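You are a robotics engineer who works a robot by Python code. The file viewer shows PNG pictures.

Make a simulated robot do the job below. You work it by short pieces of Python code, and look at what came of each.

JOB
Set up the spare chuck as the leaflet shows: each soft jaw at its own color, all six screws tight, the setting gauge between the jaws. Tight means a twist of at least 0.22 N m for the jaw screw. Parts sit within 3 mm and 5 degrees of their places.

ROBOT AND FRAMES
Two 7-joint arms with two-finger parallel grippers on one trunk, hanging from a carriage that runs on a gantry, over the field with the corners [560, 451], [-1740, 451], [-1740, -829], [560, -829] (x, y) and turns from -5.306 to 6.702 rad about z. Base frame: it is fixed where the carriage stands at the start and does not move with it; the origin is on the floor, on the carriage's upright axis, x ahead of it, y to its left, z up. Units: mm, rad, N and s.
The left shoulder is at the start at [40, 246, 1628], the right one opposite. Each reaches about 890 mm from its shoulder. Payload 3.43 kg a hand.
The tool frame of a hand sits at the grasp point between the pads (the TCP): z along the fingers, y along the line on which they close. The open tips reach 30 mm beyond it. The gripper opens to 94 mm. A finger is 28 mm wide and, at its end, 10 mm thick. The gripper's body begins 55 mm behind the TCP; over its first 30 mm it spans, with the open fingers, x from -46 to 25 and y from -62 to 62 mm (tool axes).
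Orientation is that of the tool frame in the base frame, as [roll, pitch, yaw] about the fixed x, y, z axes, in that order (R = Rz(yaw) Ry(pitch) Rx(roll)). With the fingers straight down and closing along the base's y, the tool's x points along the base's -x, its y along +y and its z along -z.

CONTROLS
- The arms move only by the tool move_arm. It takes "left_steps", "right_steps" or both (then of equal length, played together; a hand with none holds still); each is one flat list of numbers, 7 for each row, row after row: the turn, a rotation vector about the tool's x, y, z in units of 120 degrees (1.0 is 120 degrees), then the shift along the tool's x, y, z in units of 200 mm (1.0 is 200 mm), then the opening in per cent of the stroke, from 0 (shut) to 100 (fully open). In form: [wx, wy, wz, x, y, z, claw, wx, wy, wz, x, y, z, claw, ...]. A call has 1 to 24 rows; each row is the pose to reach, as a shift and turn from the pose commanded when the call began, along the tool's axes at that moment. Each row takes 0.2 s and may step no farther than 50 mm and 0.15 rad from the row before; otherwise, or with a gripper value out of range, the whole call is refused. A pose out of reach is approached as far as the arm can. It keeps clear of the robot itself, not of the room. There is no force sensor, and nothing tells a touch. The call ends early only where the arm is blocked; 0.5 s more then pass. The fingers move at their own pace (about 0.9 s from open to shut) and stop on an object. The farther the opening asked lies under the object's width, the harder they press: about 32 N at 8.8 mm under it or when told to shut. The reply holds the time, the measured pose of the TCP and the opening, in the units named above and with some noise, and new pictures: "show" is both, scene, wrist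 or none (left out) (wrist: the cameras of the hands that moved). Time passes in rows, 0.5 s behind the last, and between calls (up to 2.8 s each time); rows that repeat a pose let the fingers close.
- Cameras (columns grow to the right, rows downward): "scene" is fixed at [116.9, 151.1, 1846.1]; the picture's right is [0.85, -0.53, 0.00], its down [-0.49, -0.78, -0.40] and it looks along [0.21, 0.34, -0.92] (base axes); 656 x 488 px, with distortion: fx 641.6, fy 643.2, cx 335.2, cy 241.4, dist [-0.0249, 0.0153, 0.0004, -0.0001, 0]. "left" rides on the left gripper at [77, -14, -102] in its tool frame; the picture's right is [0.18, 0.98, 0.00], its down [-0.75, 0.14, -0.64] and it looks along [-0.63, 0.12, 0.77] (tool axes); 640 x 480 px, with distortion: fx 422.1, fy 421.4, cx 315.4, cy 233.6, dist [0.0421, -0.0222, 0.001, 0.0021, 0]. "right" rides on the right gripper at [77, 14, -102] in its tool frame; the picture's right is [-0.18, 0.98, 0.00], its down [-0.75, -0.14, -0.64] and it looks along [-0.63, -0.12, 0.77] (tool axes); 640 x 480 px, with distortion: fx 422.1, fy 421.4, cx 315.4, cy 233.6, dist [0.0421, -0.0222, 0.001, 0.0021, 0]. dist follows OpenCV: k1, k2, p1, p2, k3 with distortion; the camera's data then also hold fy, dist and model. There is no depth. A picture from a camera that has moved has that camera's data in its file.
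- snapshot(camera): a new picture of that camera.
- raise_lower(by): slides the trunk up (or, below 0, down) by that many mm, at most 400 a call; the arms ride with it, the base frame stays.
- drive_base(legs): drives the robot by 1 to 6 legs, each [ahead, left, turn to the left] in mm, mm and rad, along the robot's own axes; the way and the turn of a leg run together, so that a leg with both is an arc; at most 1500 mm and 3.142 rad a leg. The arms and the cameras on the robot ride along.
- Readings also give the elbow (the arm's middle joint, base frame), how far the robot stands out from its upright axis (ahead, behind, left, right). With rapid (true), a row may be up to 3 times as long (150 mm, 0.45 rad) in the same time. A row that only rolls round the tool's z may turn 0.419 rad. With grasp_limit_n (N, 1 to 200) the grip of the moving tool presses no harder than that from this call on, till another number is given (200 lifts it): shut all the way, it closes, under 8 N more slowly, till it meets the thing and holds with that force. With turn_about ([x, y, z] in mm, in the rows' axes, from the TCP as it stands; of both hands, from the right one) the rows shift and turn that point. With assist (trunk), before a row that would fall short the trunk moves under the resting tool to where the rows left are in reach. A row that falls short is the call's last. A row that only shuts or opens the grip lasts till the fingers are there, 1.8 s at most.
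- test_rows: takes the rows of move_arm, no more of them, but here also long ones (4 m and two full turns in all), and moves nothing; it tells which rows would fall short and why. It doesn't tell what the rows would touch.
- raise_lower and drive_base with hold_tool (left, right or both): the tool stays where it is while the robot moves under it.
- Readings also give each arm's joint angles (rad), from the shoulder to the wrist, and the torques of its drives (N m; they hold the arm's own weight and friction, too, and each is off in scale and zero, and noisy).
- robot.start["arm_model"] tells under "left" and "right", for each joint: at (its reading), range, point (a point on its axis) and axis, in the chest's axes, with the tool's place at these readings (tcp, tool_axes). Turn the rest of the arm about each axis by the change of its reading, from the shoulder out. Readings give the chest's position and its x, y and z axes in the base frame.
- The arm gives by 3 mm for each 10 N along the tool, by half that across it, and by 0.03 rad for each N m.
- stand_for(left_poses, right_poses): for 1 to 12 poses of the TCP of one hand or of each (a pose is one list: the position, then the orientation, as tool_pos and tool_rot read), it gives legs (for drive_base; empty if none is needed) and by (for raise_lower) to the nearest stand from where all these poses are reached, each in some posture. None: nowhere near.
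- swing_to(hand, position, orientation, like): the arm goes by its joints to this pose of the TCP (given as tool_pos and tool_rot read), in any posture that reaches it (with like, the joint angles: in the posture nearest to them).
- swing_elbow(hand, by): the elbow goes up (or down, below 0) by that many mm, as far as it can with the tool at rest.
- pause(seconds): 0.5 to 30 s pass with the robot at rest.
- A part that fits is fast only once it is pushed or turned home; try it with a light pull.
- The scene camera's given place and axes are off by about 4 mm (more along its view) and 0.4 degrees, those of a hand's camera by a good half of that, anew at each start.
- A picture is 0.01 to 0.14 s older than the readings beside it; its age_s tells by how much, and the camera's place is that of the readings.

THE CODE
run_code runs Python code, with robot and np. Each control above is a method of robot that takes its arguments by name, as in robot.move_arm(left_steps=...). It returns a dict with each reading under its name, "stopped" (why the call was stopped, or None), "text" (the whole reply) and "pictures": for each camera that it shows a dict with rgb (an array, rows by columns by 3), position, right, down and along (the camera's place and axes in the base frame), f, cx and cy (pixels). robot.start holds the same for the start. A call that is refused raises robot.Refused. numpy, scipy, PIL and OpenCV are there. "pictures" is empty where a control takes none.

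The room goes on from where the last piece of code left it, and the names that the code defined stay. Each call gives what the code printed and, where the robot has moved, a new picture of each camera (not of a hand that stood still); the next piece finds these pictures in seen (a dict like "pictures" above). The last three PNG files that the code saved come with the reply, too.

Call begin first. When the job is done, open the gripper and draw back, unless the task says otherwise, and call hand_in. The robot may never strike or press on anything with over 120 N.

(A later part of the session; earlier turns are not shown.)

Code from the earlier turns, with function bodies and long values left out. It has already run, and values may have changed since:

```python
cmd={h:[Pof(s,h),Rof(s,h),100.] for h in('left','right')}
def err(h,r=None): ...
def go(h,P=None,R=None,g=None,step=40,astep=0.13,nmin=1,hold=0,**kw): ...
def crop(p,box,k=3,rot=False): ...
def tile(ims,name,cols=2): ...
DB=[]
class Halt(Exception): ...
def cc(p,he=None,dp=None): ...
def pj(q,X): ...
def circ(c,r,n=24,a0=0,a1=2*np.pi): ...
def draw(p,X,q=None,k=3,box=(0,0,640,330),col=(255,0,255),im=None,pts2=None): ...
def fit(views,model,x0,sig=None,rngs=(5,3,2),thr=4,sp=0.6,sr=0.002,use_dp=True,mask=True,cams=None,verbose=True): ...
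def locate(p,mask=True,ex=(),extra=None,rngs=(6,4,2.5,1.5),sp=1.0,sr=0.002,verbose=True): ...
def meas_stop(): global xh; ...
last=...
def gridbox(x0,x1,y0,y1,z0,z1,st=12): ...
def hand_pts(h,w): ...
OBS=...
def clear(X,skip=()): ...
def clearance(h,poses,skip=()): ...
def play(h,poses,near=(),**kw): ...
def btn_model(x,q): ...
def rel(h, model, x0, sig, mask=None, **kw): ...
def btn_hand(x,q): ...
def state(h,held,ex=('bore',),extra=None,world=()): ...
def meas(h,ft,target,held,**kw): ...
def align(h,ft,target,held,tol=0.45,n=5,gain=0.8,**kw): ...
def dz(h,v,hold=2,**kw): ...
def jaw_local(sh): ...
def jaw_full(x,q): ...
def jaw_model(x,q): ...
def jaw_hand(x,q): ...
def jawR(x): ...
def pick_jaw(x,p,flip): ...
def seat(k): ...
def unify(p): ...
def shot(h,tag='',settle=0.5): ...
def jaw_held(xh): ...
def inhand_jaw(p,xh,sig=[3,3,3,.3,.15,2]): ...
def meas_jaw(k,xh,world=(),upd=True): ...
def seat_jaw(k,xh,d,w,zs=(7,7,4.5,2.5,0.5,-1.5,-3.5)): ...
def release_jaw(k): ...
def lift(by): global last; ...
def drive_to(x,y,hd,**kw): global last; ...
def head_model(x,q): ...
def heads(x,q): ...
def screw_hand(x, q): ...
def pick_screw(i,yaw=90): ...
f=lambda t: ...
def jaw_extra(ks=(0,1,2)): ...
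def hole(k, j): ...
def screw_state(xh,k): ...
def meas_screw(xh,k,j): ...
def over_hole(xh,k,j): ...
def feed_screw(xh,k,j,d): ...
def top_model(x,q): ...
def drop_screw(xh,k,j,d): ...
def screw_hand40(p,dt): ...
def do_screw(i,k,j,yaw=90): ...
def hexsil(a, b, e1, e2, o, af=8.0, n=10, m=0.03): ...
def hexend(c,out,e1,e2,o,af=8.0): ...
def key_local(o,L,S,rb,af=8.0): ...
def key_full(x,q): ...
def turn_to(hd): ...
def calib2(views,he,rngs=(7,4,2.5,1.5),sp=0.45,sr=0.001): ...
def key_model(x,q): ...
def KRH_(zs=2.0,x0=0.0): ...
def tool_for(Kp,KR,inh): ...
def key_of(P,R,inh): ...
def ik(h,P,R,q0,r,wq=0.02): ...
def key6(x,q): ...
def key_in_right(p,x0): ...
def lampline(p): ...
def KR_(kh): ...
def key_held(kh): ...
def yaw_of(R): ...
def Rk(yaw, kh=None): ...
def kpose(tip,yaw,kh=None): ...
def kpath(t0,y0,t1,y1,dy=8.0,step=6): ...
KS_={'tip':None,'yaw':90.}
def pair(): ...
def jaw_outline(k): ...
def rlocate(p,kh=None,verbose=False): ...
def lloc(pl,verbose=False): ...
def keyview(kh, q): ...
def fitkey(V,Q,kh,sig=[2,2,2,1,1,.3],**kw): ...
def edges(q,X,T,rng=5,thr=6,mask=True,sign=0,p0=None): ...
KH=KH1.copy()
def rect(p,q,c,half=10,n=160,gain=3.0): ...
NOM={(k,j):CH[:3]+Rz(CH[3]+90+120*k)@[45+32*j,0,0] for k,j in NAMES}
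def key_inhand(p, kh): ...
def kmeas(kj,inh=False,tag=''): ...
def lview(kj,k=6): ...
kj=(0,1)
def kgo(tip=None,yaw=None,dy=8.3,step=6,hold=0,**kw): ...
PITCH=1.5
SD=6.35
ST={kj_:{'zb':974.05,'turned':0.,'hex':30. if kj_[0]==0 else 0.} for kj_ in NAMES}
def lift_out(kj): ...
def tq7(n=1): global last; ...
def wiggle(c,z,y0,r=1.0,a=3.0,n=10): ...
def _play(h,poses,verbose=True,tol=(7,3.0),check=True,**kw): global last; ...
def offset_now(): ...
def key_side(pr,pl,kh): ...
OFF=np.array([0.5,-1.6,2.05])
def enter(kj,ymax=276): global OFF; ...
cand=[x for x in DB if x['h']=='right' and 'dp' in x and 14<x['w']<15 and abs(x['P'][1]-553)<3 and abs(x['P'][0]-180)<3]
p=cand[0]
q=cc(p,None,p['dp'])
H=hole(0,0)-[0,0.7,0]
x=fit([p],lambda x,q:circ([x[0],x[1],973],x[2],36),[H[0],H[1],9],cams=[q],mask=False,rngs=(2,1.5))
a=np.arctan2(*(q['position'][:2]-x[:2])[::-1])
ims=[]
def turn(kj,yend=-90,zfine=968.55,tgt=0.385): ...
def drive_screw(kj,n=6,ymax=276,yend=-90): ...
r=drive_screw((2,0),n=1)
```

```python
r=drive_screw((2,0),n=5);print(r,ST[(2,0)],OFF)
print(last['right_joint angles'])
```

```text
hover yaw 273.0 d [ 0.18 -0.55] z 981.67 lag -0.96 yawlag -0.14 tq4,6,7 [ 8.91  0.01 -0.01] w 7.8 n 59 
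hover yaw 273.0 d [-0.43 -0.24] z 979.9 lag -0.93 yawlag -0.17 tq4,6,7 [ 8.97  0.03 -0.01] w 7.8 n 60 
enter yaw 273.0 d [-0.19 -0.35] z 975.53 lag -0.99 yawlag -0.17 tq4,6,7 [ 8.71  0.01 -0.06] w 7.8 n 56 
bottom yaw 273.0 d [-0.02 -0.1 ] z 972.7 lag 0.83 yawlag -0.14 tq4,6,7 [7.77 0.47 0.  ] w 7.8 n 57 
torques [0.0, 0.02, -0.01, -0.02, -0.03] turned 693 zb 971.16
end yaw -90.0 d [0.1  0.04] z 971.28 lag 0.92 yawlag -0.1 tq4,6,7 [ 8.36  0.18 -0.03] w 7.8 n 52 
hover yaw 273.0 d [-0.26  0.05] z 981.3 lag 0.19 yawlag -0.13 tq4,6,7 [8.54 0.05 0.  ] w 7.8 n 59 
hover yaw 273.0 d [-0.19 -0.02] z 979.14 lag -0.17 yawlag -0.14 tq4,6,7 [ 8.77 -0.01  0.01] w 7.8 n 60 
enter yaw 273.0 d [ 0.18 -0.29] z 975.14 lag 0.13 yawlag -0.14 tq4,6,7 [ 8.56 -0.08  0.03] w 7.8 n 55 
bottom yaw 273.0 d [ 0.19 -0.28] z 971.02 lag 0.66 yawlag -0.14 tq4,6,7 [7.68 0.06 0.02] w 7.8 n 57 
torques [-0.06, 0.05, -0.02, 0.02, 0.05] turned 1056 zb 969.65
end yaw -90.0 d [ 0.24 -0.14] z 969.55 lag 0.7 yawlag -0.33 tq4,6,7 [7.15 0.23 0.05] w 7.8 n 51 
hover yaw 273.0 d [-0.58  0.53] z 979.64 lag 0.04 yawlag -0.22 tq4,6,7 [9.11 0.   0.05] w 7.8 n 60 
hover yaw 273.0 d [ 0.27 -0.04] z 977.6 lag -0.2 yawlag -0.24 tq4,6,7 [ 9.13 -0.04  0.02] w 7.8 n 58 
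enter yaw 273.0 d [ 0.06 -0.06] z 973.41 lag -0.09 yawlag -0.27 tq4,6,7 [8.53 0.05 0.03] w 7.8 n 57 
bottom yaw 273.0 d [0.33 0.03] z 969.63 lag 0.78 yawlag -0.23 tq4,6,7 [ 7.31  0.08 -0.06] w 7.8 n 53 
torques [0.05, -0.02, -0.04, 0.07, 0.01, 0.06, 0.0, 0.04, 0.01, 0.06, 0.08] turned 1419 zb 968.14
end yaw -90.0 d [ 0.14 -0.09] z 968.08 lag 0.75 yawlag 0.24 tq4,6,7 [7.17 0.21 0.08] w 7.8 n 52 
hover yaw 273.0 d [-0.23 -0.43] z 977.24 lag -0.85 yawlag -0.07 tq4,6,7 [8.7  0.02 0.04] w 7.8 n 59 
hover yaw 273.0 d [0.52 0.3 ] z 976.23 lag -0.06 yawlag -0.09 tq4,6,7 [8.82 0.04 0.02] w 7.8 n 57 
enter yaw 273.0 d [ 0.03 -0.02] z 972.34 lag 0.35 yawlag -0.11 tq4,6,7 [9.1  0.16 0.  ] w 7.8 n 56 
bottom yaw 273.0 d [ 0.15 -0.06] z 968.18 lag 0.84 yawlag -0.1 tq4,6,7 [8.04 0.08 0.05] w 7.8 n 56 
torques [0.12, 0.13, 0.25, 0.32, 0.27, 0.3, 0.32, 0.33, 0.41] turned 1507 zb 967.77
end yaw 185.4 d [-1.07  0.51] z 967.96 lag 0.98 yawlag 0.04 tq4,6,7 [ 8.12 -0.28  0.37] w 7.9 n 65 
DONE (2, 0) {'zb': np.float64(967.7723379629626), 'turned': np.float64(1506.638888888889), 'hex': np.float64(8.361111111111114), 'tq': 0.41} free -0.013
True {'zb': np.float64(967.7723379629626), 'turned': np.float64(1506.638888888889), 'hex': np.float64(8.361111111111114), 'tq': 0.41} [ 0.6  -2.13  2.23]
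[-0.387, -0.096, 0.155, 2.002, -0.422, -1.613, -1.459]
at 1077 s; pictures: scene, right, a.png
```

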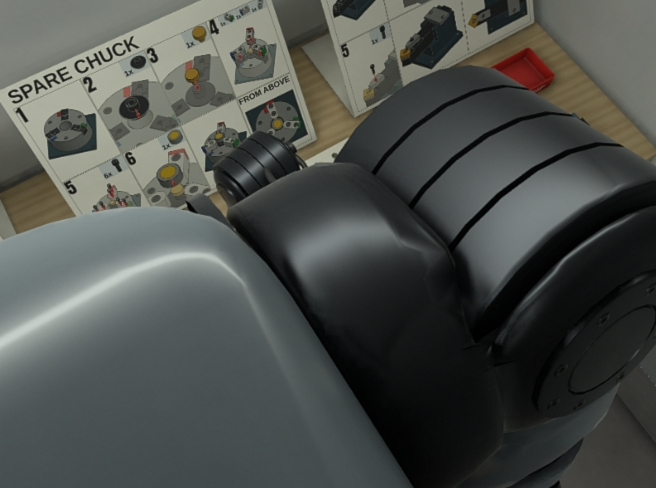

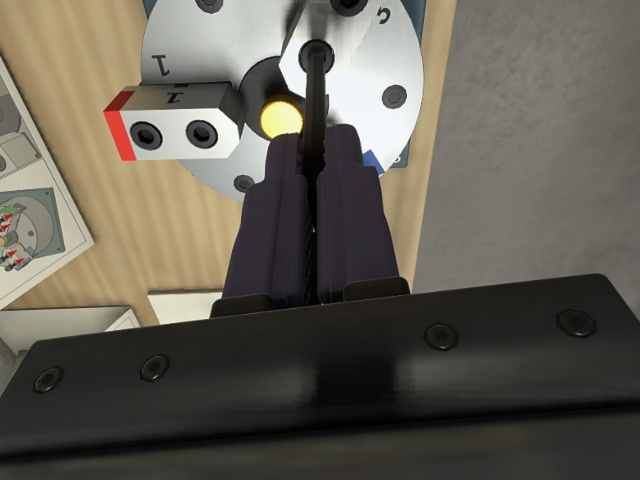

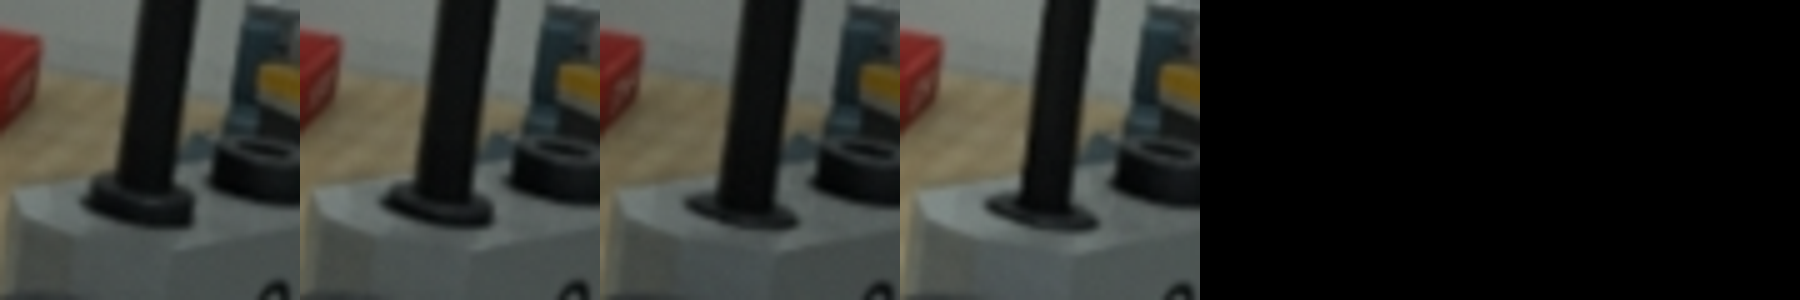

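```python
try:
    r=drive_screw((2,1),n=1);print(r,ST[(2,1)],OFF)
except Halt as e: print('HALT',e,KS_)
print(last['right_joint angles'])
```

```text
hover yaw 240.0 d [ 0.45 -0.07] z 984.75 lag 0.75 yawlag -0.06 tq4,6,7 [ 9.13 -0.02  0.03] w 7.8 n 63 
hover yaw 240.0 d [-0.86 -0.9 ] z 982.66 lag 0.46 yawlag -0.11 tq4,6,7 [ 8.83  0.   -0.04] w 7.8 n 65 
enter yaw 240.0 d [0.03 0.91] z 980.16 lag 2.26 yawlag -0.07 tq4,6,7 [6.43 0.5  0.02] w 7.8 n 66 
wiggle yaw 240.0 d [0.72 1.15] z 979.92 lag 1.92 yawlag 0.2 tq4,6,7 [ 6.71 -0.02  0.09] w 7.8 n 62 
wiggle yaw 240.0 d [0.4  1.18] z 980.33 lag 2.33 yawlag 0.22 tq4,6,7 [7.14 0.22 0.07] w 7.8 n 67 
wiggle yaw 235.0 d [0.41 0.9 ] z 980.25 lag 2.25 yawlag 0.33 tq4,6,7 [7.32 0.22 0.05] w 7.8 n 59 
wiggle yaw 245.0 d [1.04 0.93] z 979.72 lag 1.72 yawlag 0.37 tq4,6,7 [7.62 0.36 0.09] w 7.8 n 69 
wiggle yaw 240.0 d [1.1 1.2] z 980.15 lag 2.15 yawlag 0.17 tq4,6,7 [ 7.19  0.31 -0.06] w 7.8 n 60 
wiggle yaw 229.0 d [1.19 0.94] z 980.12 lag 2.12 yawlag 0.49 tq4,6,7 [ 6.74 -0.03  0.03] w 7.8 n 50 
wiggle yaw 251.0 d [0.82 1.25] z 979.78 lag 1.78 yawlag 0.26 tq4,6,7 [ 7.04  0.35 -0.08] w 7.8 n 75 
HALT no entry {'tip': array([246.49, 439.93, 975.04]), 'yaw': np.float64(251.0), 'corr': array([218.56, 455.4 ])}
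[-0.4, -0.173, 0.328, 2.03, -0.604, -1.611, -2.569]
at 1104 s; pictures: scene, right
```

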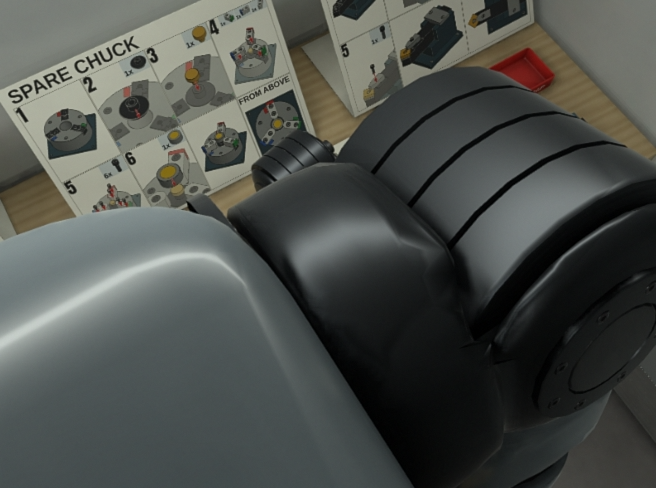

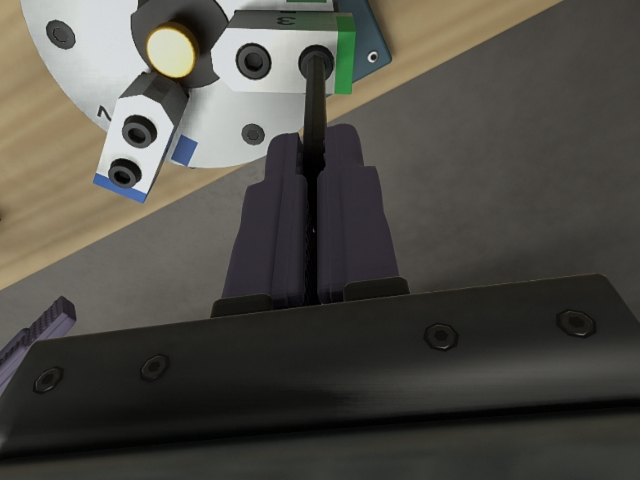

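```python
kgo(KS_['tip']+[0,0,8],240,hold=2)
for i in range(2): kmeas((2,1),False,'hover');print(offset_now(),OFF)
p=kmeas.p
u=pj(cc(p),np.r_[NOM[(2,1)][:2],981])[0].astype(int)
a=crop(p,(u[0]-40,u[1]-30,u[0]+40,u[1]+40),8,True)
tile([a,lview((2,1),9)],'a.png',2)
```

```text
hover yaw 240.0 d [0.72 0.1 ] z 985.14 lag -0.86 yawlag 0.05 tq4,6,7 [ 9.43 -0.09 -0.08] w 7.8 n 65 
[ 1.07 -2.61  2.1 ] [ 0.35 -2.71  2.96]
hover yaw 240.0 d [0.72 0.1 ] z 985.14 lag -0.86 yawlag 0.05 tq4,6,7 [ 9.43 -0.09 -0.08] w 7.8 n 65 
[ 1.07 -2.61  2.09] [ 0.35 -2.71  2.96]
at 1105 s; pictures: scene, right, a.png
```

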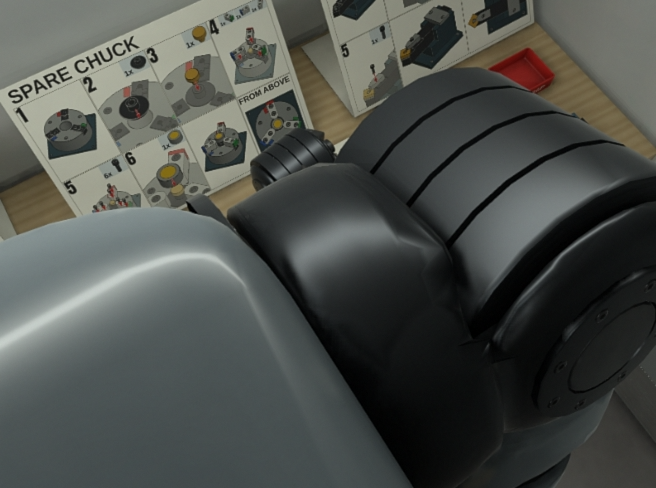

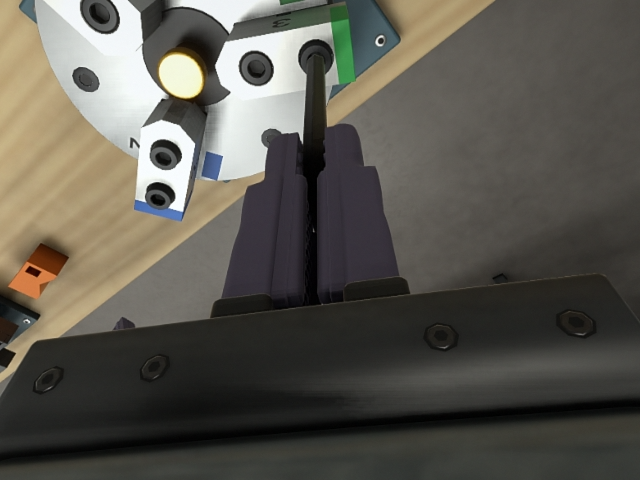

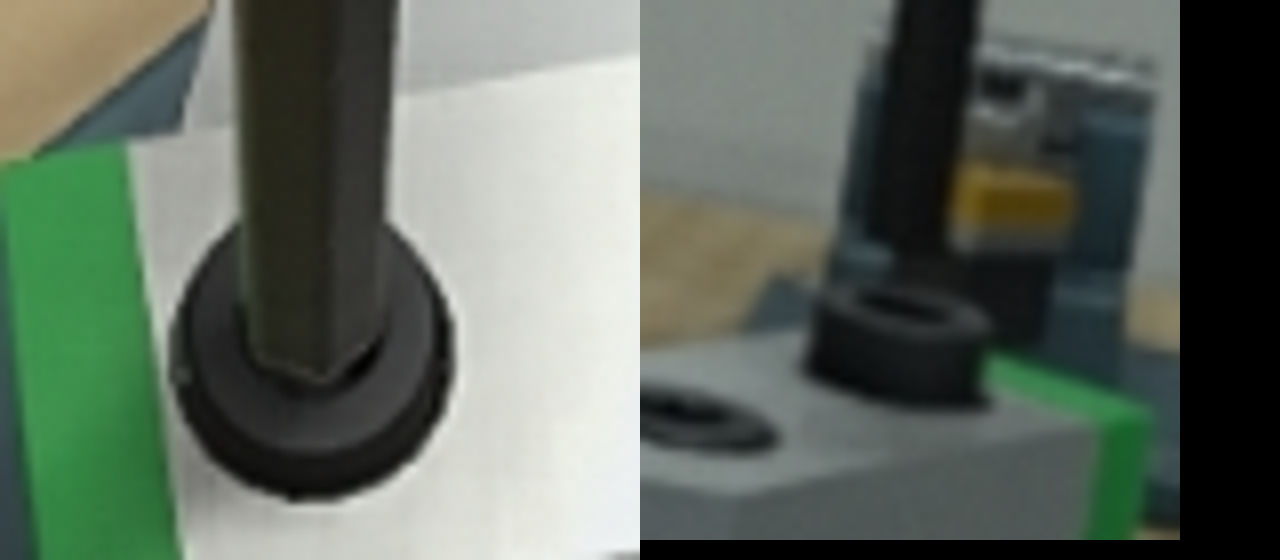

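```python
print(key_inhand(p,KH),KH)
OFF=np.array([0.95,-2.0,2.4])
try:
    r=drive_screw((2,1),n=1);print(r,ST[(2,1)],OFF)
except Halt as e: print('HALT',e,KS_)
print(last['right_joint angles'])
```

```text
(array([  8.06,   0.28, 115.32,  -0.2 ,   1.06,   0.  ]), array([ 0.54, -0.01])) [  7.15   0.26 115.32  -0.19   0.53   0.  ]
hover yaw 240.0 d [-0.64 -0.21] z 984.52 lag 0.52 yawlag 0.14 tq4,6,7 [ 9.08 -0.04 -0.04] w 7.8 n 65 
hover yaw 240.0 d [0.15 0.66] z 982.66 lag 0.46 yawlag 0.11 tq4,6,7 [9.26 0.07 0.05] w 7.8 n 60 
enter yaw 240.0 d [ 0.93 -0.09] z 979.55 lag 1.65 yawlag 0.04 tq4,6,7 [ 7.26  0.22 -0.02] w 7.8 n 62 
wiggle yaw 240.0 d [0.23 0.5 ] z 979.91 lag 1.91 yawlag 0.04 tq4,6,7 [ 6.94 -0.14 -0.07] w 7.8 n 65 
wiggle yaw 240.0 d [0.53 0.4 ] z 979.74 lag 1.74 yawlag 0.22 tq4,6,7 [7.27 0.02 0.07] w 7.8 n 58 
wiggle yaw 235.0 d [0.4  0.16] z 979.83 lag 1.83 yawlag 0.49 tq4,6,7 [ 7.01 -0.09  0.01] w 7.8 n 58 
wiggle yaw 245.0 d [-0.26  0.26] z 979.68 lag 1.68 yawlag 0.4 tq4,6,7 [ 6.84  0.03 -0.07] w 7.8 n 66 
wiggle yaw 240.0 d [ 0.18 -0.2 ] z 977.7 lag -0.3 yawlag 0.2 tq4,6,7 [9.32 0.15 0.01] w 7.8 n 61 
bottom yaw 240.0 d [ 0.19 -0.17] z 973.93 lag 0.68 yawlag 0.22 tq4,6,7 [8.89 0.41 0.02] w 7.8 n 62 
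torques [0.03, 0.03, 0.04, 0.09, 0.0] turned 330 zb 972.68
end yaw -90.0 d [ 0.92 -0.48] z 973.3 lag 1.43 yawlag -0.14 tq4,6,7 [ 7.24 -0.16  0.  ] w 7.8 n 60 
None {'zb': np.float64(972.675), 'turned': np.float64(330.0), 'hex': np.float64(33.0)} [ 0.73 -1.8   2.84]
[-0.351, 0.194, -0.241, 1.993, 1.162, -1.677, 2.238]
at 1136 s; pictures: scene, right, a.png
```

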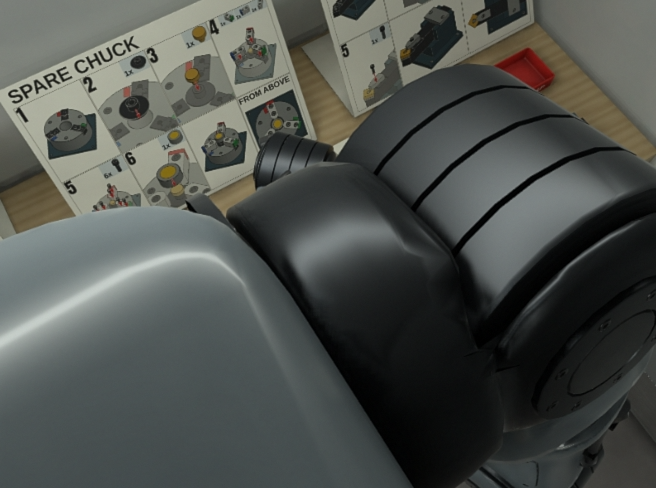

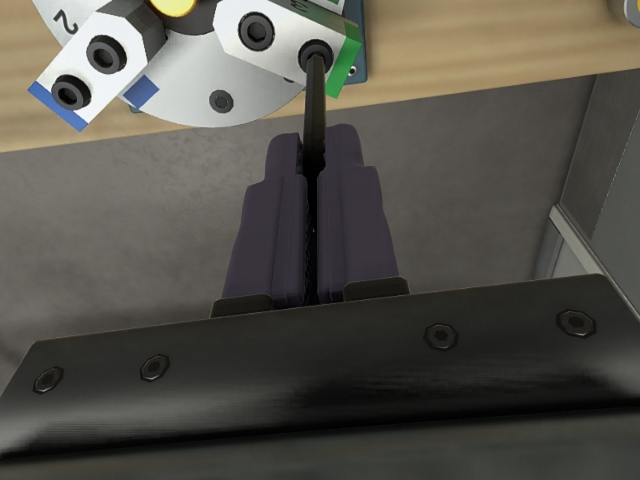

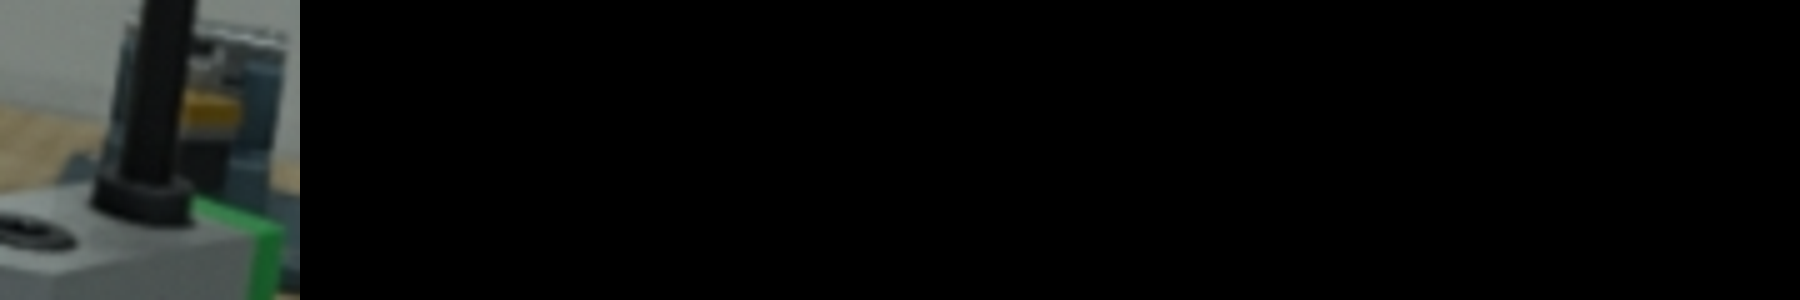

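```python
res=[]
for yw in (-60,0,90,150):
    kgo(np.r_[KS_['tip'][:2],990],yw,hold=2)
    p=shot('right',settle=0);res.append(key_inhand(p,KH));print(yw,res[-1])
```

```text
-60 (array([  7.78,  -0.04, 115.32,  -0.02,   0.9 ,   0.  ]), array([0.37, 0.18]))
0 (array([  7.8 ,  -0.08, 115.32,   0.01,   0.91,   0.  ]), array([0.38, 0.2 ]))
90 (array([  7.86,   0.11, 115.32,  -0.1 ,   0.94,   0.  ]), array([0.42, 0.09]))
150 (array([  7.75,   0.06, 115.32,  -0.08,   0.88,   0.  ]), array([0.35, 0.12]))
at 1144 s; pictures: scene, right
```

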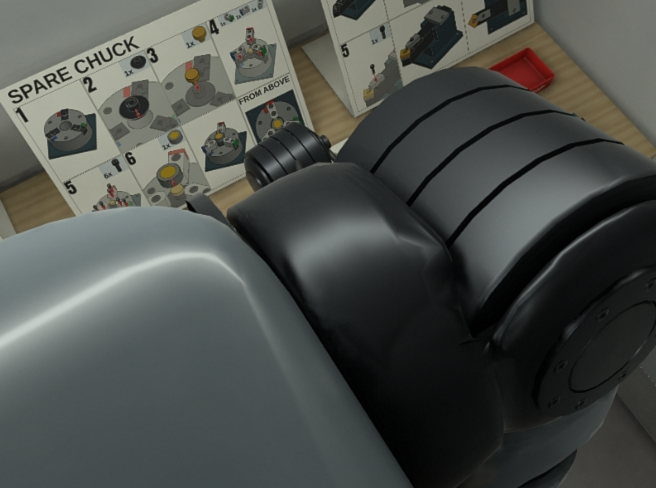

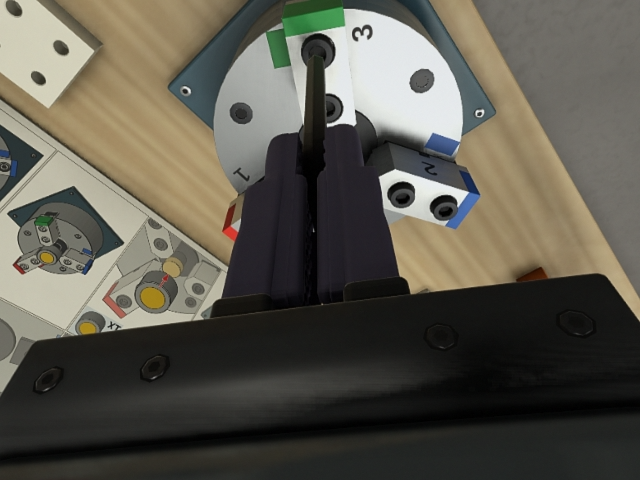

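```python
KH=np.array([7.78,0.05,115.32,-0.07,0.90,0.])
NOM[(2,1)]=NOM[(2,1)]+[0.35,0.15,0]
try:
    r=drive_screw((2,1),n=5);print(r,ST[(2,1)],OFF)
except Halt as e: print('HALT',e,KS_)
print(last['right_joint angles'])
```

```text
hover yaw 273.0 d [-0.47 -0.89] z 981.43 lag -1.2 yawlag -0.22 tq4,6,7 [ 8.76  0.02 -0.02] w 7.8 n 58 
hover yaw 273.0 d [ 0.48 -0.22] z 980.64 lag -0.18 yawlag -0.26 tq4,6,7 [9.12 0.04 0.05] w 7.8 n 59 
enter yaw 273.0 d [-0.34  0.06] z 976.62 lag 0.1 yawlag -0.23 tq4,6,7 [ 8.96 -0.19 -0.07] w 7.8 n 58 
bottom yaw 273.0 d [0.14 0.27] z 972.85 lag 0.98 yawlag -0.21 tq4,6,7 [ 8.27 -0.03 -0.03] w 7.8 n 59 
torques [0.02, -0.01, 0.08, 0.07, 0.07] turned 693 zb 971.16
end yaw -90.0 d [0.09 0.29] z 971.36 lag 0.99 yawlag 0.06 tq4,6,7 [8.74 0.27 0.07] w 7.8 n 58 
hover yaw 273.0 d [0.29 0.03] z 981.49 lag 0.37 yawlag -0.13 tq4,6,7 [ 9.41 -0.01  0.03] w 7.8 n 59 
hover yaw 273.0 d [-0.53  0.4 ] z 979.33 lag 0.02 yawlag -0.14 tq4,6,7 [8.93 0.01 0.02] w 7.8 n 58 
enter yaw 273.0 d [0.08 0.5 ] z 975.94 lag 0.92 yawlag -0.09 tq4,6,7 [ 9.12 -0.01  0.03] w 7.8 n 58 
bottom yaw 273.0 d [-0.17  0.31] z 971.2 lag 0.83 yawlag -0.1 tq4,6,7 [ 8.73 -0.07 -0.09] w 7.8 n 60 
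torques [-0.05, -0.05, 0.09, -0.04, 0.02] turned 1056 zb 969.65
end yaw -90.0 d [ 0.58 -0.31] z 970.21 lag 1.36 yawlag 0.05 tq4,6,7 [7.97 0.39 0.02] w 7.8 n 59 
hover yaw 273.0 d [0.85 0.83] z 980.03 lag 0.43 yawlag -0.17 tq4,6,7 [8.76 0.04 0.01] w 7.8 n 59 
hover yaw 273.0 d [0.74 0.92] z 978.4 lag 0.6 yawlag -0.22 tq4,6,7 [ 9.1  0.  -0.1] w 7.8 n 58 
enter yaw 273.0 d [0.01 0.1 ] z 973.75 lag 0.25 yawlag 0.2 tq4,6,7 [ 8.78 -0.03  0.  ] w 7.8 n 57 
bottom yaw 273.0 d [ 0.03 -0.04] z 969.48 lag 0.63 yawlag 0.22 tq4,6,7 [8.6  0.06 0.03] w 7.8 n 60 
torques [0.01, 0.01, 0.01, -0.03, -0.02, 0.08, 0.11, 0.09, 0.09, 0.05, -0.1] turned 1419 zb 968.14
end yaw -90.0 d [-0.39  0.37] z 968.25 lag 0.91 yawlag 0.06 tq4,6,7 [ 7.22 -0.01 -0.1 ] w 7.8 n 60 
hover yaw 273.0 d [-0.36 -0.2 ] z 977.58 lag -0.51 yawlag -0.06 tq4,6,7 [ 8.82  0.01 -0.02] w 7.8 n 59 
hover yaw 273.0 d [-0.21 -0.15] z 976.72 lag 0.43 yawlag -0.07 tq4,6,7 [ 8.95 -0.01  0.01] w 7.8 n 58 
enter yaw 273.0 d [ 0.45 -0.64] z 973.66 lag 1.67 yawlag -0.13 tq4,6,7 [ 6.88  0.28 -0.01] w 7.8 n 57 
wiggle yaw 273.0 d [ 0.13 -0.15] z 971.75 lag -0.34 yawlag 0.12 tq4,6,7 [8.59 0.05 0.13] w 7.8 n 58 
bottom yaw 273.0 d [-0.3   0.05] z 967.99 lag 0.65 yawlag 0.16 tq4,6,7 [ 7.69 -0.07 -0.07] w 7.8 n 59 
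torques [0.02, 0.1, -0.06, 0.17, 0.23, 0.32, 0.34, 0.4] turned 1517 zb 967.73
end yaw 175.4 d [-1.13  0.56] z 967.48 lag 0.55 yawlag 0.39 tq4,6,7 [ 7.8  -0.19  0.47] w 7.9 n 101 
DONE (2, 1) {'zb': np.float64(967.7306712962961), 'turned': np.float64(1516.6388888888891), 'hex': np.float64(58.361111111111114), 'tq': 0.3999999999999999} free 0.0
True {'zb': np.float64(967.7306712962961), 'turned': np.float64(1516.6388888888891), 'hex': np.float64(58.361111111111114), 'tq': 0.3999999999999999} [ 1.08 -1.48  2.82]
[-0.431, -0.119, 0.194, 2.037, -0.155, -1.597, -1.59]
at 1259 s; pictures: scene, right, a.png
```

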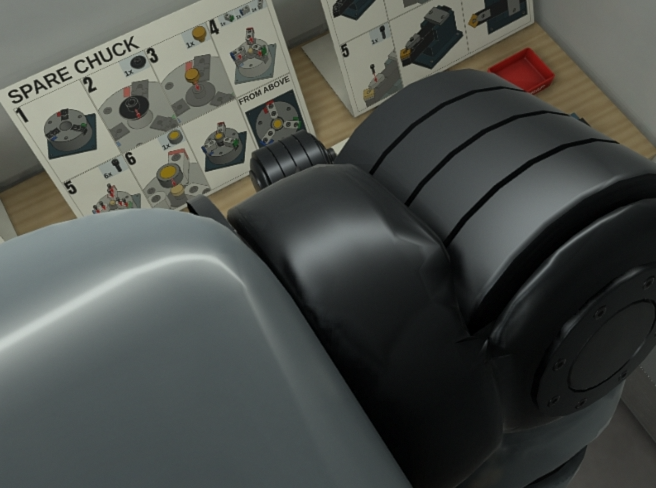

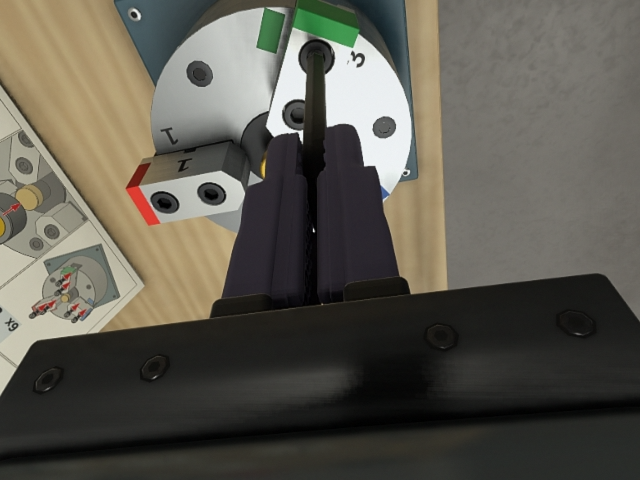

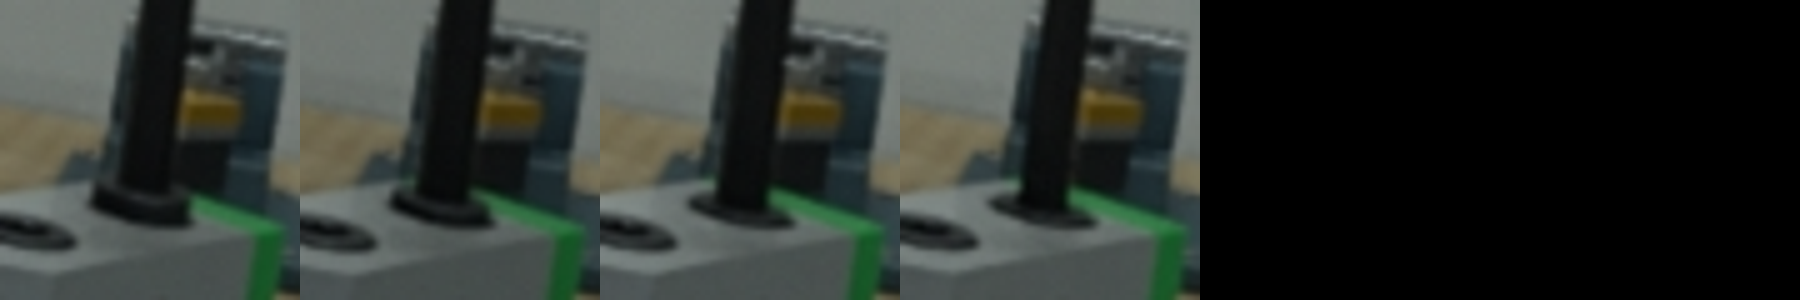

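```python
kgo(np.r_[KS_['tip'][:2],1005],hold=1)
for k in last:
    if k not in('text','pictures'): print(k,last[k])
```

```text
stopped None
t 1260.6
left_tool_pos [27.9, 450.3, 1048.7]
left_tool_rot [-3.139, 0.872, -3.052]
left_gripper_width 93.9
left_joint angles [-0.003, 0.269, -0.705, 1.496, -0.771, -0.377, -0.038]
left_joint torques [7.77, -2.08, 2.1, 8.13, 0.19, 0.63, -0.07]
left_elbow [-351.8, 216.4, 1296.2]
right_tool_pos [239.3, 437.5, 1122.1]
right_tool_rot [3.139, 0.022, -0.032]
right_gripper_width 7.8
right_joint angles [-0.442, -0.101, 0.155, 2.119, -0.042, -1.672, -1.674]
right_joint torques [2.14, -0.75, -0.04, 8.96, -0.04, -0.05, -0.02]
right_elbow [179.9, 81.6, 1305.9]
right joints allow a turn about the tool's z of [5.411, -0.873]
trunk travel left (down, up) [-780.0, 1.0]
robot x, y, heading [-33.2, 153.8, 1.578]
stands out [357.0, 143.0, 397.0, 382.0]
chest position [-33.2, 154.8, 1626.7]
chest axes [[-0.0076, 1.0, 0.0], [-1.0, -0.0076, 0.0], [0.0, 0.0, 1.0]]
at 1261 s; pictures: scene, right
```

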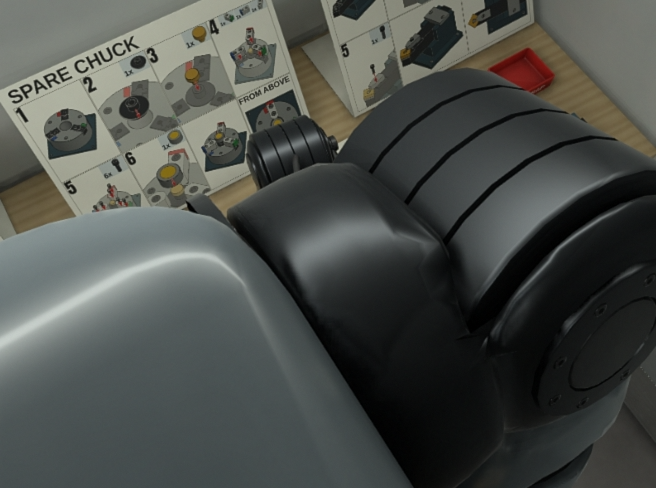

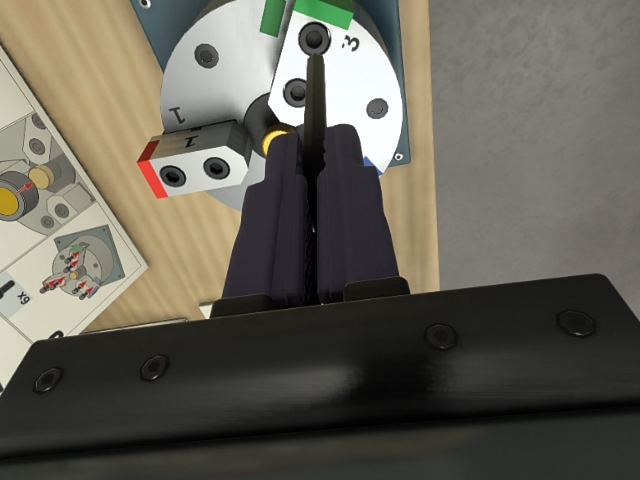

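```python
print({k:v for k,v in OBS.items()})
c0=np.array(last['chest position'])
P0c,R0c=cmd['right'][0].copy(),cmd['right'][1].copy()
drive_to(-123,150,90.4)
dc=np.array(last['chest position'])-c0;print(dc)
# put the key back on a tracked pose
tip=KS_['tip']+dc*[1,1,0];P,R=kpose(tip,KS_['yaw'])
go('right',P,R,hold=2);KS_['tip']=tip
kmeas((1,0),False,'free');print(offset_now(),OFF)
pl=shot('left');QL=lloc(pl,True)
tile([lview((1,0)),lview((1,1))],'a.png',2)
```

```text
{'chuck': ('c', np.float64(180.41956065741968), np.float64(475.3733551886645), 90, 938), 'boss': ('c', np.float64(180.41956065741968), np.float64(475.3733551886645), 14, 963), 'rack': ('b', 330, 472, 590, 660, 870), 'keyrest': ('b', 325, 445, 475, 540, 875), 'gauge': ('c', 476.8, 414.5, 24, 877), 'jaw2': ('c', np.float64(233.00052295627052), np.float64(445.23887358387896), 40, 981), 'jaw1': ('c', np.float64(127.34558724605009), np.float64(445.4247769705879), 40, 981), 'jaw0': ('c', np.float64(180.3340521566998), np.float64(536.831683637496), 40, 981)}
None [-122.7, 150.2, 1627.2] [-0.0077, 1.0, 0.0]
left t 1263.1 pos [ -62.5  446.7 1049.7] err [0. 0. 0.] [0. 0. 0.] w 93.9 q [-0.    0.27 -0.7   1.5  -0.77 -0.38 -0.04]
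right t 1263.1 pos [ 150.5  432.6 1122.3] err [0. 0. 0.] [0. 0. 0.] w 7.8 q [-0.44 -0.1   0.15  2.12 -0.04 -1.67 -1.67]
[-89.5  -4.6   0.5]
right t 1263.7 pos [ 149.9  434.1 1120.2] err [-0.82 -0.29 -0.29] [ 0.35 -0.11 -0.28] w 7.8 q [-0.44 -0.09  0.15  2.11 -0.04 -1.66 -1.66]
free yaw 177.9 d [ 15.43 -19.12] z 1005.15 lag -2.68 yawlag -0.24 tq4,6,7 [ 9.79 -0.02 -0.02] w 7.8 n 70 
[0.03 0.04 0.15] [ 1.08 -1.48  2.82]
left n 148 0.21 [-0.08 -0.05 -0.09] [ 1.1   0.14 -1.35]
at 1264 s; pictures: scene, right, left, a.png
```

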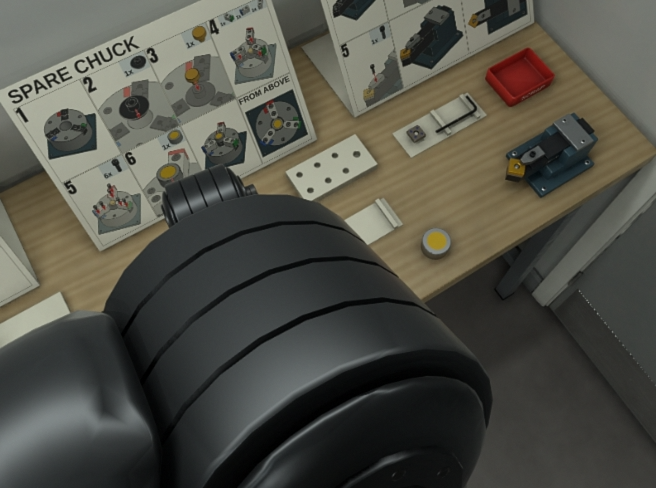

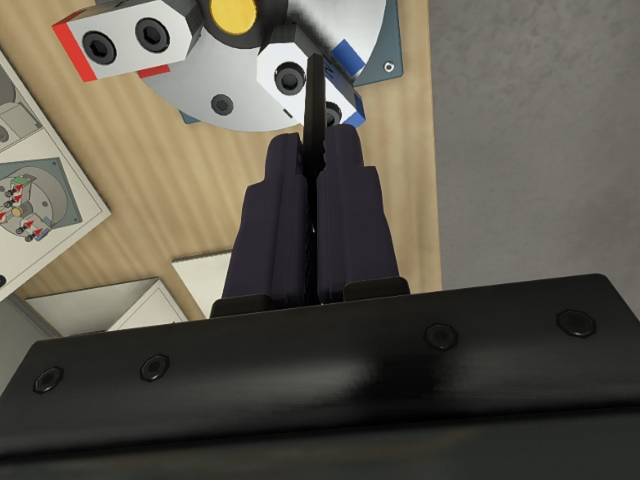

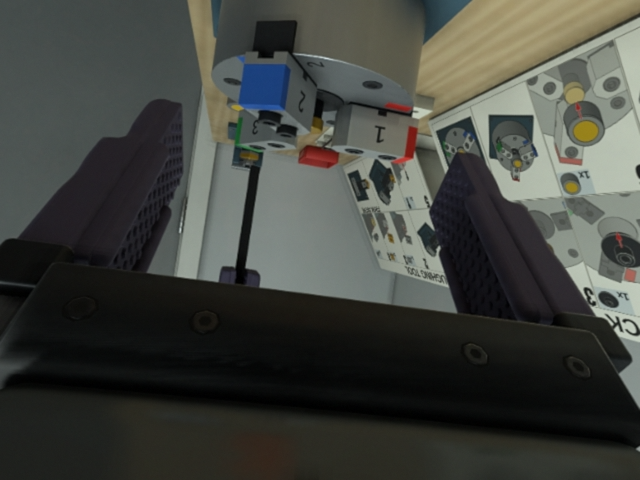

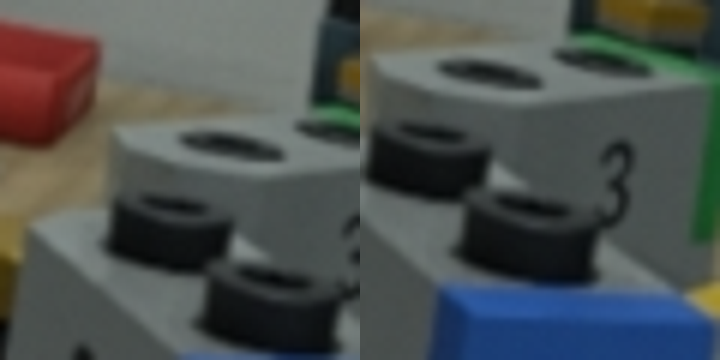

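```python
OFF=offset_now()
try:
    r=drive_screw((1,0),n=6);print(r,ST[(1,0)],OFF)
except Halt as e: print('HALT',e,KS_)
print(last['right_joint angles'])
```

```text
hover yaw 240.0 d [ 0.2  -0.37] z 984.09 lag 0.09 yawlag 0.03 tq4,6,7 [8.95 0.03 0.  ] w 7.8 n 58 
hover yaw 240.0 d [0.9  0.47] z 982.05 lag -0.15 yawlag -0.05 tq4,6,7 [ 8.93 -0.03  0.02] w 7.8 n 57 
enter yaw 240.0 d [0.   1.19] z 979.7 lag 1.8 yawlag -0.03 tq4,6,7 [ 7.25  0.08 -0.08] w 7.8 n 57 
wiggle yaw 240.0 d [-0.49 -0.75] z 978.4 lag 0.4 yawlag 0.17 tq4,6,7 [ 8.84 -0.21 -0.01] w 7.8 n 55 
bottom yaw 240.0 d [-0.19 -0.8 ] z 973.74 lag 0.49 yawlag 0.16 tq4,6,7 [ 8.72 -0.35  0.  ] w 7.8 n 59 
torques [0.02, 0.06, -0.03, 0.11, -0.03] turned 330 zb 972.68
end yaw -90.0 d [ 0.32 -0.4 ] z 972.48 lag 0.6 yawlag -0.04 tq4,6,7 [ 8.05  0.14 -0.03] w 7.8 n 38 
hover yaw 273.0 d [ 1.18 -0.69] z 983.68 lag 1.06 yawlag -0.14 tq4,6,7 [9.1  0.01 0.06] w 7.8 n 36 
hover yaw 273.0 d [ 1.26 -0.66] z 981.47 lag 0.65 yawlag -0.13 tq4,6,7 [8.76 0.04 0.02] w 7.8 n 36 
enter yaw 273.0 d [-0.06 -0.14] z 976.0 lag -0.53 yawlag -0.17 tq4,6,7 [ 8.78  0.15 -0.06] w 7.8 n 38 
bottom yaw 273.0 d [ 0.06 -0.23] z 972.34 lag 0.47 yawlag -0.18 tq4,6,7 [ 8.15  0.27 -0.06] w 7.8 n 40 
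torques [0.1, 0.03, 0.1, 0.05, -0.02] turned 693 zb 971.16
end yaw -90.0 d [-0.06 -0.14] z 971.09 lag 0.72 yawlag -0.31 tq4,6,7 [ 6.96  0.16 -0.02] w 7.8 n 38 
hover yaw 273.0 d [-0.83 -0.14] z 981.2 lag 0.09 yawlag -0.23 tq4,6,7 [9.08 0.05 0.03] w 7.8 n 38 
hover yaw 273.0 d [-0.82 -0.45] z 978.84 lag -0.47 yawlag -0.18 tq4,6,7 [ 9.26  0.02 -0.04] w 7.8 n 38 
enter yaw 273.0 d [0.21 0.82] z 976.86 lag 1.84 yawlag -0.21 tq4,6,7 [7.29 0.28 0.01] w 7.8 n 40 
wiggle yaw 273.0 d [0.74 0.99] z 976.83 lag 1.71 yawlag 0.08 tq4,6,7 [7.23 0.12 0.  ] w 7.8 n 40 
wiggle yaw 273.0 d [1.02 0.78] z 976.96 lag 1.85 yawlag 0.2 tq4,6,7 [6.99 0.26 0.03] w 7.8 n 40 
wiggle yaw 268.0 d [0.65 1.63] z 976.98 lag 1.87 yawlag 0.08 tq4,6,7 [6.65 0.01 0.05] w 7.8 n 40 
wiggle yaw 278.0 d [0.42 0.82] z 976.53 lag 1.42 yawlag 0.26 tq4,6,7 [6.57 0.02 0.1 ] w 7.8 n 48 
wiggle yaw 273.0 d [ 0.17 -0.36] z 974.78 lag -0.33 yawlag 0.09 tq4,6,7 [8.97 0.27 0.01] w 7.8 n 39 
bottom yaw 273.0 d [ 0.02 -0.35] z 970.58 lag 0.21 yawlag 0.18 tq4,6,7 [8.3  0.59 0.01] w 7.8 n 39 
torques [-0.03, 0.08, 0.0, -0.04, 0.07] turned 1056 zb 969.65
end yaw -90.0 d [0.29 0.32] z 969.45 lag 0.6 yawlag -0.28 tq4,6,7 [7.12 0.05 0.07] w 7.8 n 40 
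hover yaw 273.0 d [-0.48  0.64] z 979.37 lag -0.23 yawlag 0.08 tq4,6,7 [ 8.72  0.05 -0.05] w 7.8 n 38 
hover yaw 273.0 d [0.16 0.42] z 978.02 lag 0.22 yawlag -0.06 tq4,6,7 [ 8.76 -0.02 -0.01] w 7.8 n 38 
enter yaw 273.0 d [ 0.15 -0.08] z 973.52 lag 0.02 yawlag 0.01 tq4,6,7 [ 8.29 -0.15  0.02] w 7.8 n 40 
bottom yaw 273.0 d [ 0.06 -0.05] z 969.42 lag 0.57 yawlag -0.06 tq4,6,7 [ 8.8  -0.03 -0.02] w 7.8 n 41 
torques [0.01, 0.0, -0.03, -0.01, 0.09, -0.03, 0.03, 0.11, 0.06, 0.02, -0.04] turned 1419 zb 968.14
end yaw -90.0 d [0.21 0.41] z 968.07 lag 0.74 yawlag -0.1 tq4,6,7 [ 7.5   0.33 -0.04] w 7.8 n 40 
hover yaw 273.0 d [0.83 1.43] z 977.9 lag -0.19 yawlag -0.17 tq4,6,7 [ 8.66  0.07 -0.01] w 7.8 n 38 
hover yaw 273.0 d [0.38 0.5 ] z 975.62 lag -0.67 yawlag -0.17 tq4,6,7 [ 9.12 -0.02 -0.01] w 7.8 n 39 
enter yaw 273.0 d [-0.18 -0.07] z 971.16 lag -0.83 yawlag -0.03 tq4,6,7 [8.61 0.02 0.02] w 7.8 n 40 
bottom yaw 273.0 d [0.01 0.07] z 967.67 lag 0.33 yawlag -0.12 tq4,6,7 [7.16 0.09 0.02] w 7.8 n 39 
torques [0.09, 0.17, 0.2, 0.3, 0.32, 0.31, 0.23, 0.5] turned 1511 zb 967.75
end yaw 180.6 d [-0.52  0.46] z 967.48 lag 0.53 yawlag 0.3 tq4,6,7 [ 7.4  -0.76  0.52] w 7.9 n 73 
right t 1418.0 pos [ 135.8  450.1 1083.4] err [  1.89  -2.4  -10.87] [ 0.31 -0.23  0.17] w 7.8 q [-0.38 -0.09  0.18  1.97 -0.4  -1.57 -1.43]
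HALT stopped None / large error {'tip': array([139.77, 452.83, 967.64]), 'yaw': np.float64(183.13888888888886), 'corr': array([139.77, 452.83])}
[-0.379, -0.091, 0.185, 1.967, -0.396, -1.574, -1.428]
at 1418 s; pictures: scene, right, a.png
```

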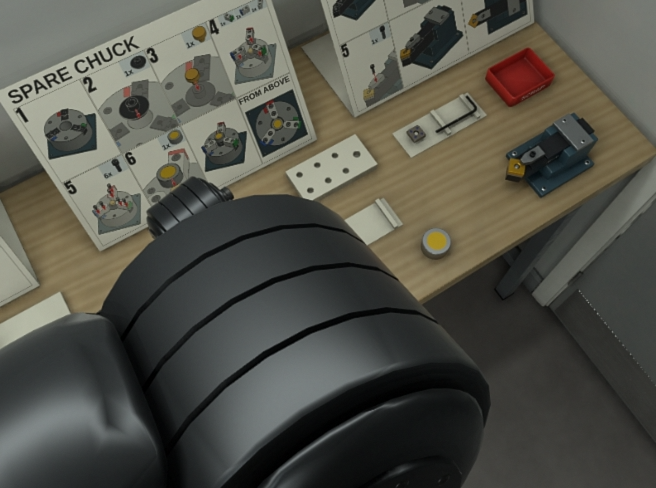

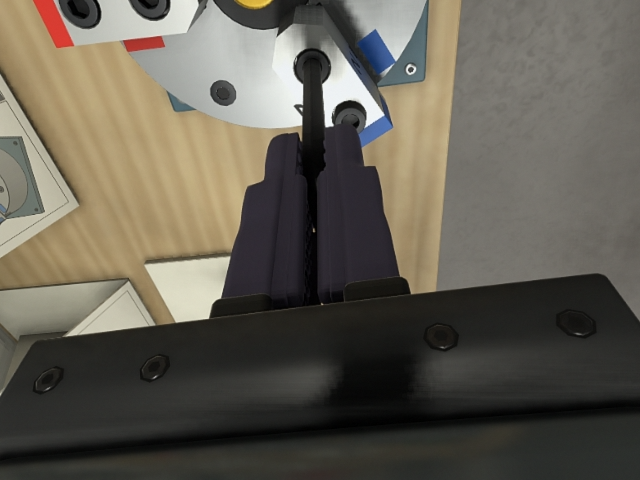

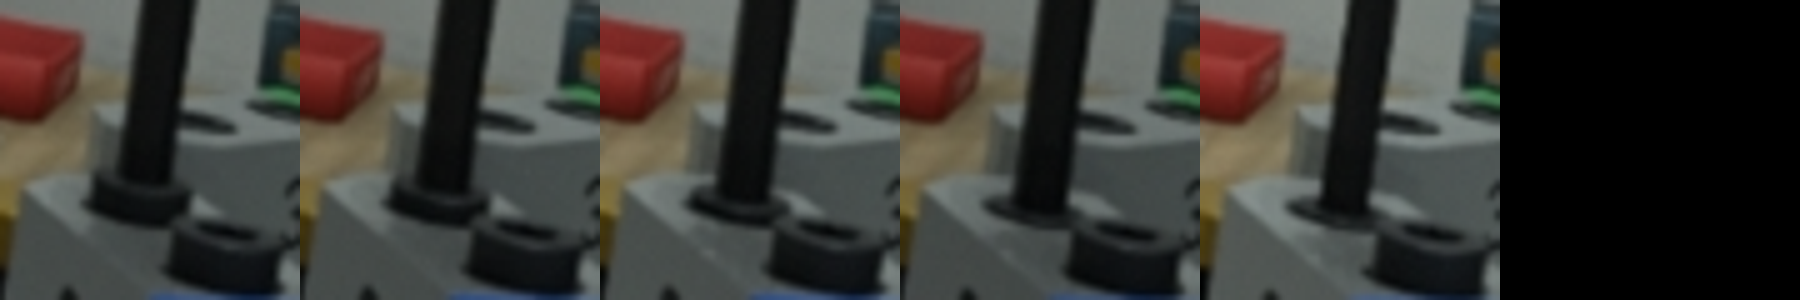

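```python
print(last['right_joint torques'],last['right_gripper_width'])
P,R=cmd['right'][:2];KS_['tip']=P+R@KH[:3];print(KS_)
kgo(KS_['tip']-[0,0,10.0],None,step=4,hold=2,tol=(15,6))
kmeas((1,0),True,'lowered');print(tq7(4))
```

```text
[6.57, -0.42, -0.23, 17.42, 0.08, -1.5, 0.28] 7.8
{'tip': array([139.9 , 452.94, 978.84]), 'yaw': np.float64(183.13888888888886), 'corr': array([139.77, 452.83])}
lowered yaw 183.1 d [ 1.15 -0.09] z 967.87 lag -1.29 yawlag -0.14 tq4,6,7 [10.83 -0.54  0.22] w 7.8 n 72 [0.77 0.38]
0.19000000000000003
at 1421 s; pictures: scene
```

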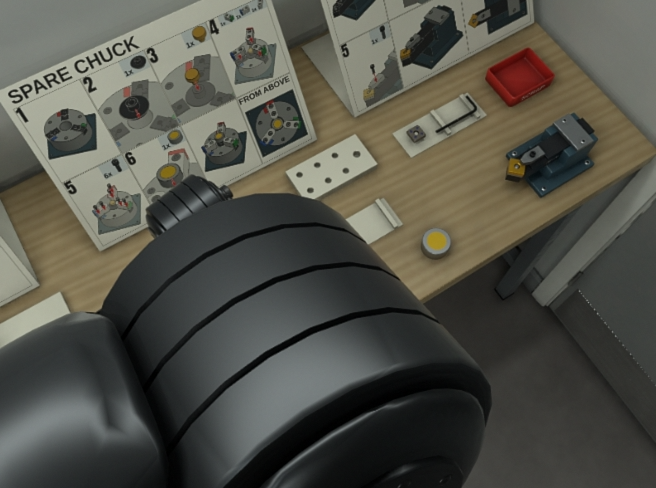

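```python
for i in range(5):
    kgo(None,KS_['yaw']+1.0,hold=1);t=tq7(4);print(KS_['yaw'],t,last['right_joint torques'])
    if t<0.05: break
kmeas((1,0),True,'eased')
```

```text
184.13888888888886 0.045 [2.72, 0.82, 0.2, 9.75, 0.13, -0.31, 0.06]
eased yaw 184.1 d [0.42 0.02] z 968.24 lag -0.92 yawlag -0.33 tq4,6,7 [ 9.75 -0.31  0.06] w 7.8 n 70 [0.32 0.25]
at 1423 s; pictures: scene
```

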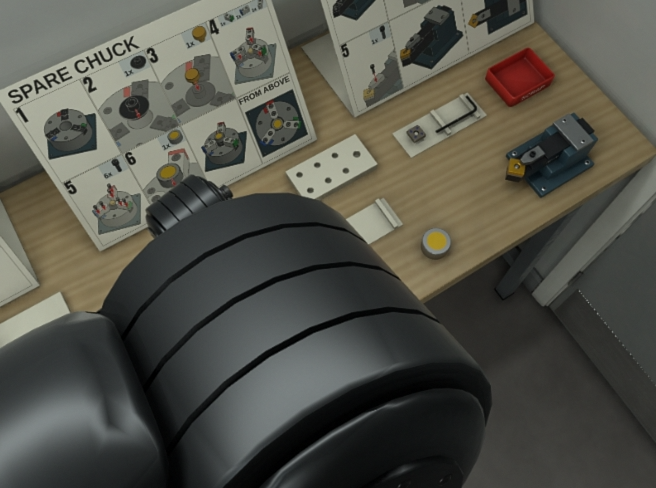

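```python
def lift_out(kj):
    kgo(KS_['tip']+[0,0,1.0],KS_['yaw']+2.5,hold=1)
    for i in range(5):
        t=tq7(2)
        if t<0.09: break
        kgo(None,KS_['yaw']+1.0,hold=1)
    kgo(KS_['tip']+[0,0,3.0],step=3,hold=1)
    e=err('right')[0]
    if e[2]<-2.5:
        print('sticks',e,tq7(3));kgo(None,KS_['yaw']+1.5,hold=2);e=err('right')[0]
        if e[2]<-2.5: raise Halt('key sticks')
    kgo(np.r_[KS_['tip'][:2],max(ST[kj]['zb']+SD+5,979)-OFF[2]],step=4,hold=1)
kgo(KS_['tip']+[0,0,2.5],KS_['yaw']+0.5,hold=2);print(err('right'),last['right_joint torques'])
if err('right')[0][2]>-2:
    kgo(np.r_[KS_['tip'][:2],992],step=4,hold=2);print(err('right'),last['right_joint torques'])
    res=[]
    for yw in (185,150,110):
        kgo(None,yw,hold=2)
        p=shot('right',settle=0);res.append(key_inhand(p,KH));print(yw,res[-1])
```

```text
(array([ 1.89,  0.28, -0.37]), array([ 0.07, -0.3 , -0.29])) [3.27, 0.96, -0.3, 9.75, 0.11, -0.19, 0.03]
(array([ 1.27, -0.47,  0.03]), array([ 0.28, -0.11, -0.3 ])) [3.06, -0.35, -0.93, 8.94, 0.03, 0.07, 0.05]
185 (array([  8.16,  -0.26, 115.32,   0.11,   1.12,   0.  ]), array([0.22, 0.18]))
150 (array([  8.21,  -0.26, 115.32,   0.11,   1.15,   0.  ]), array([0.25, 0.18]))
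110 (array([  8.23,  -0.32, 115.32,   0.15,   1.17,   0.  ]), array([0.27, 0.22]))
at 1429 s; pictures: scene, right
```

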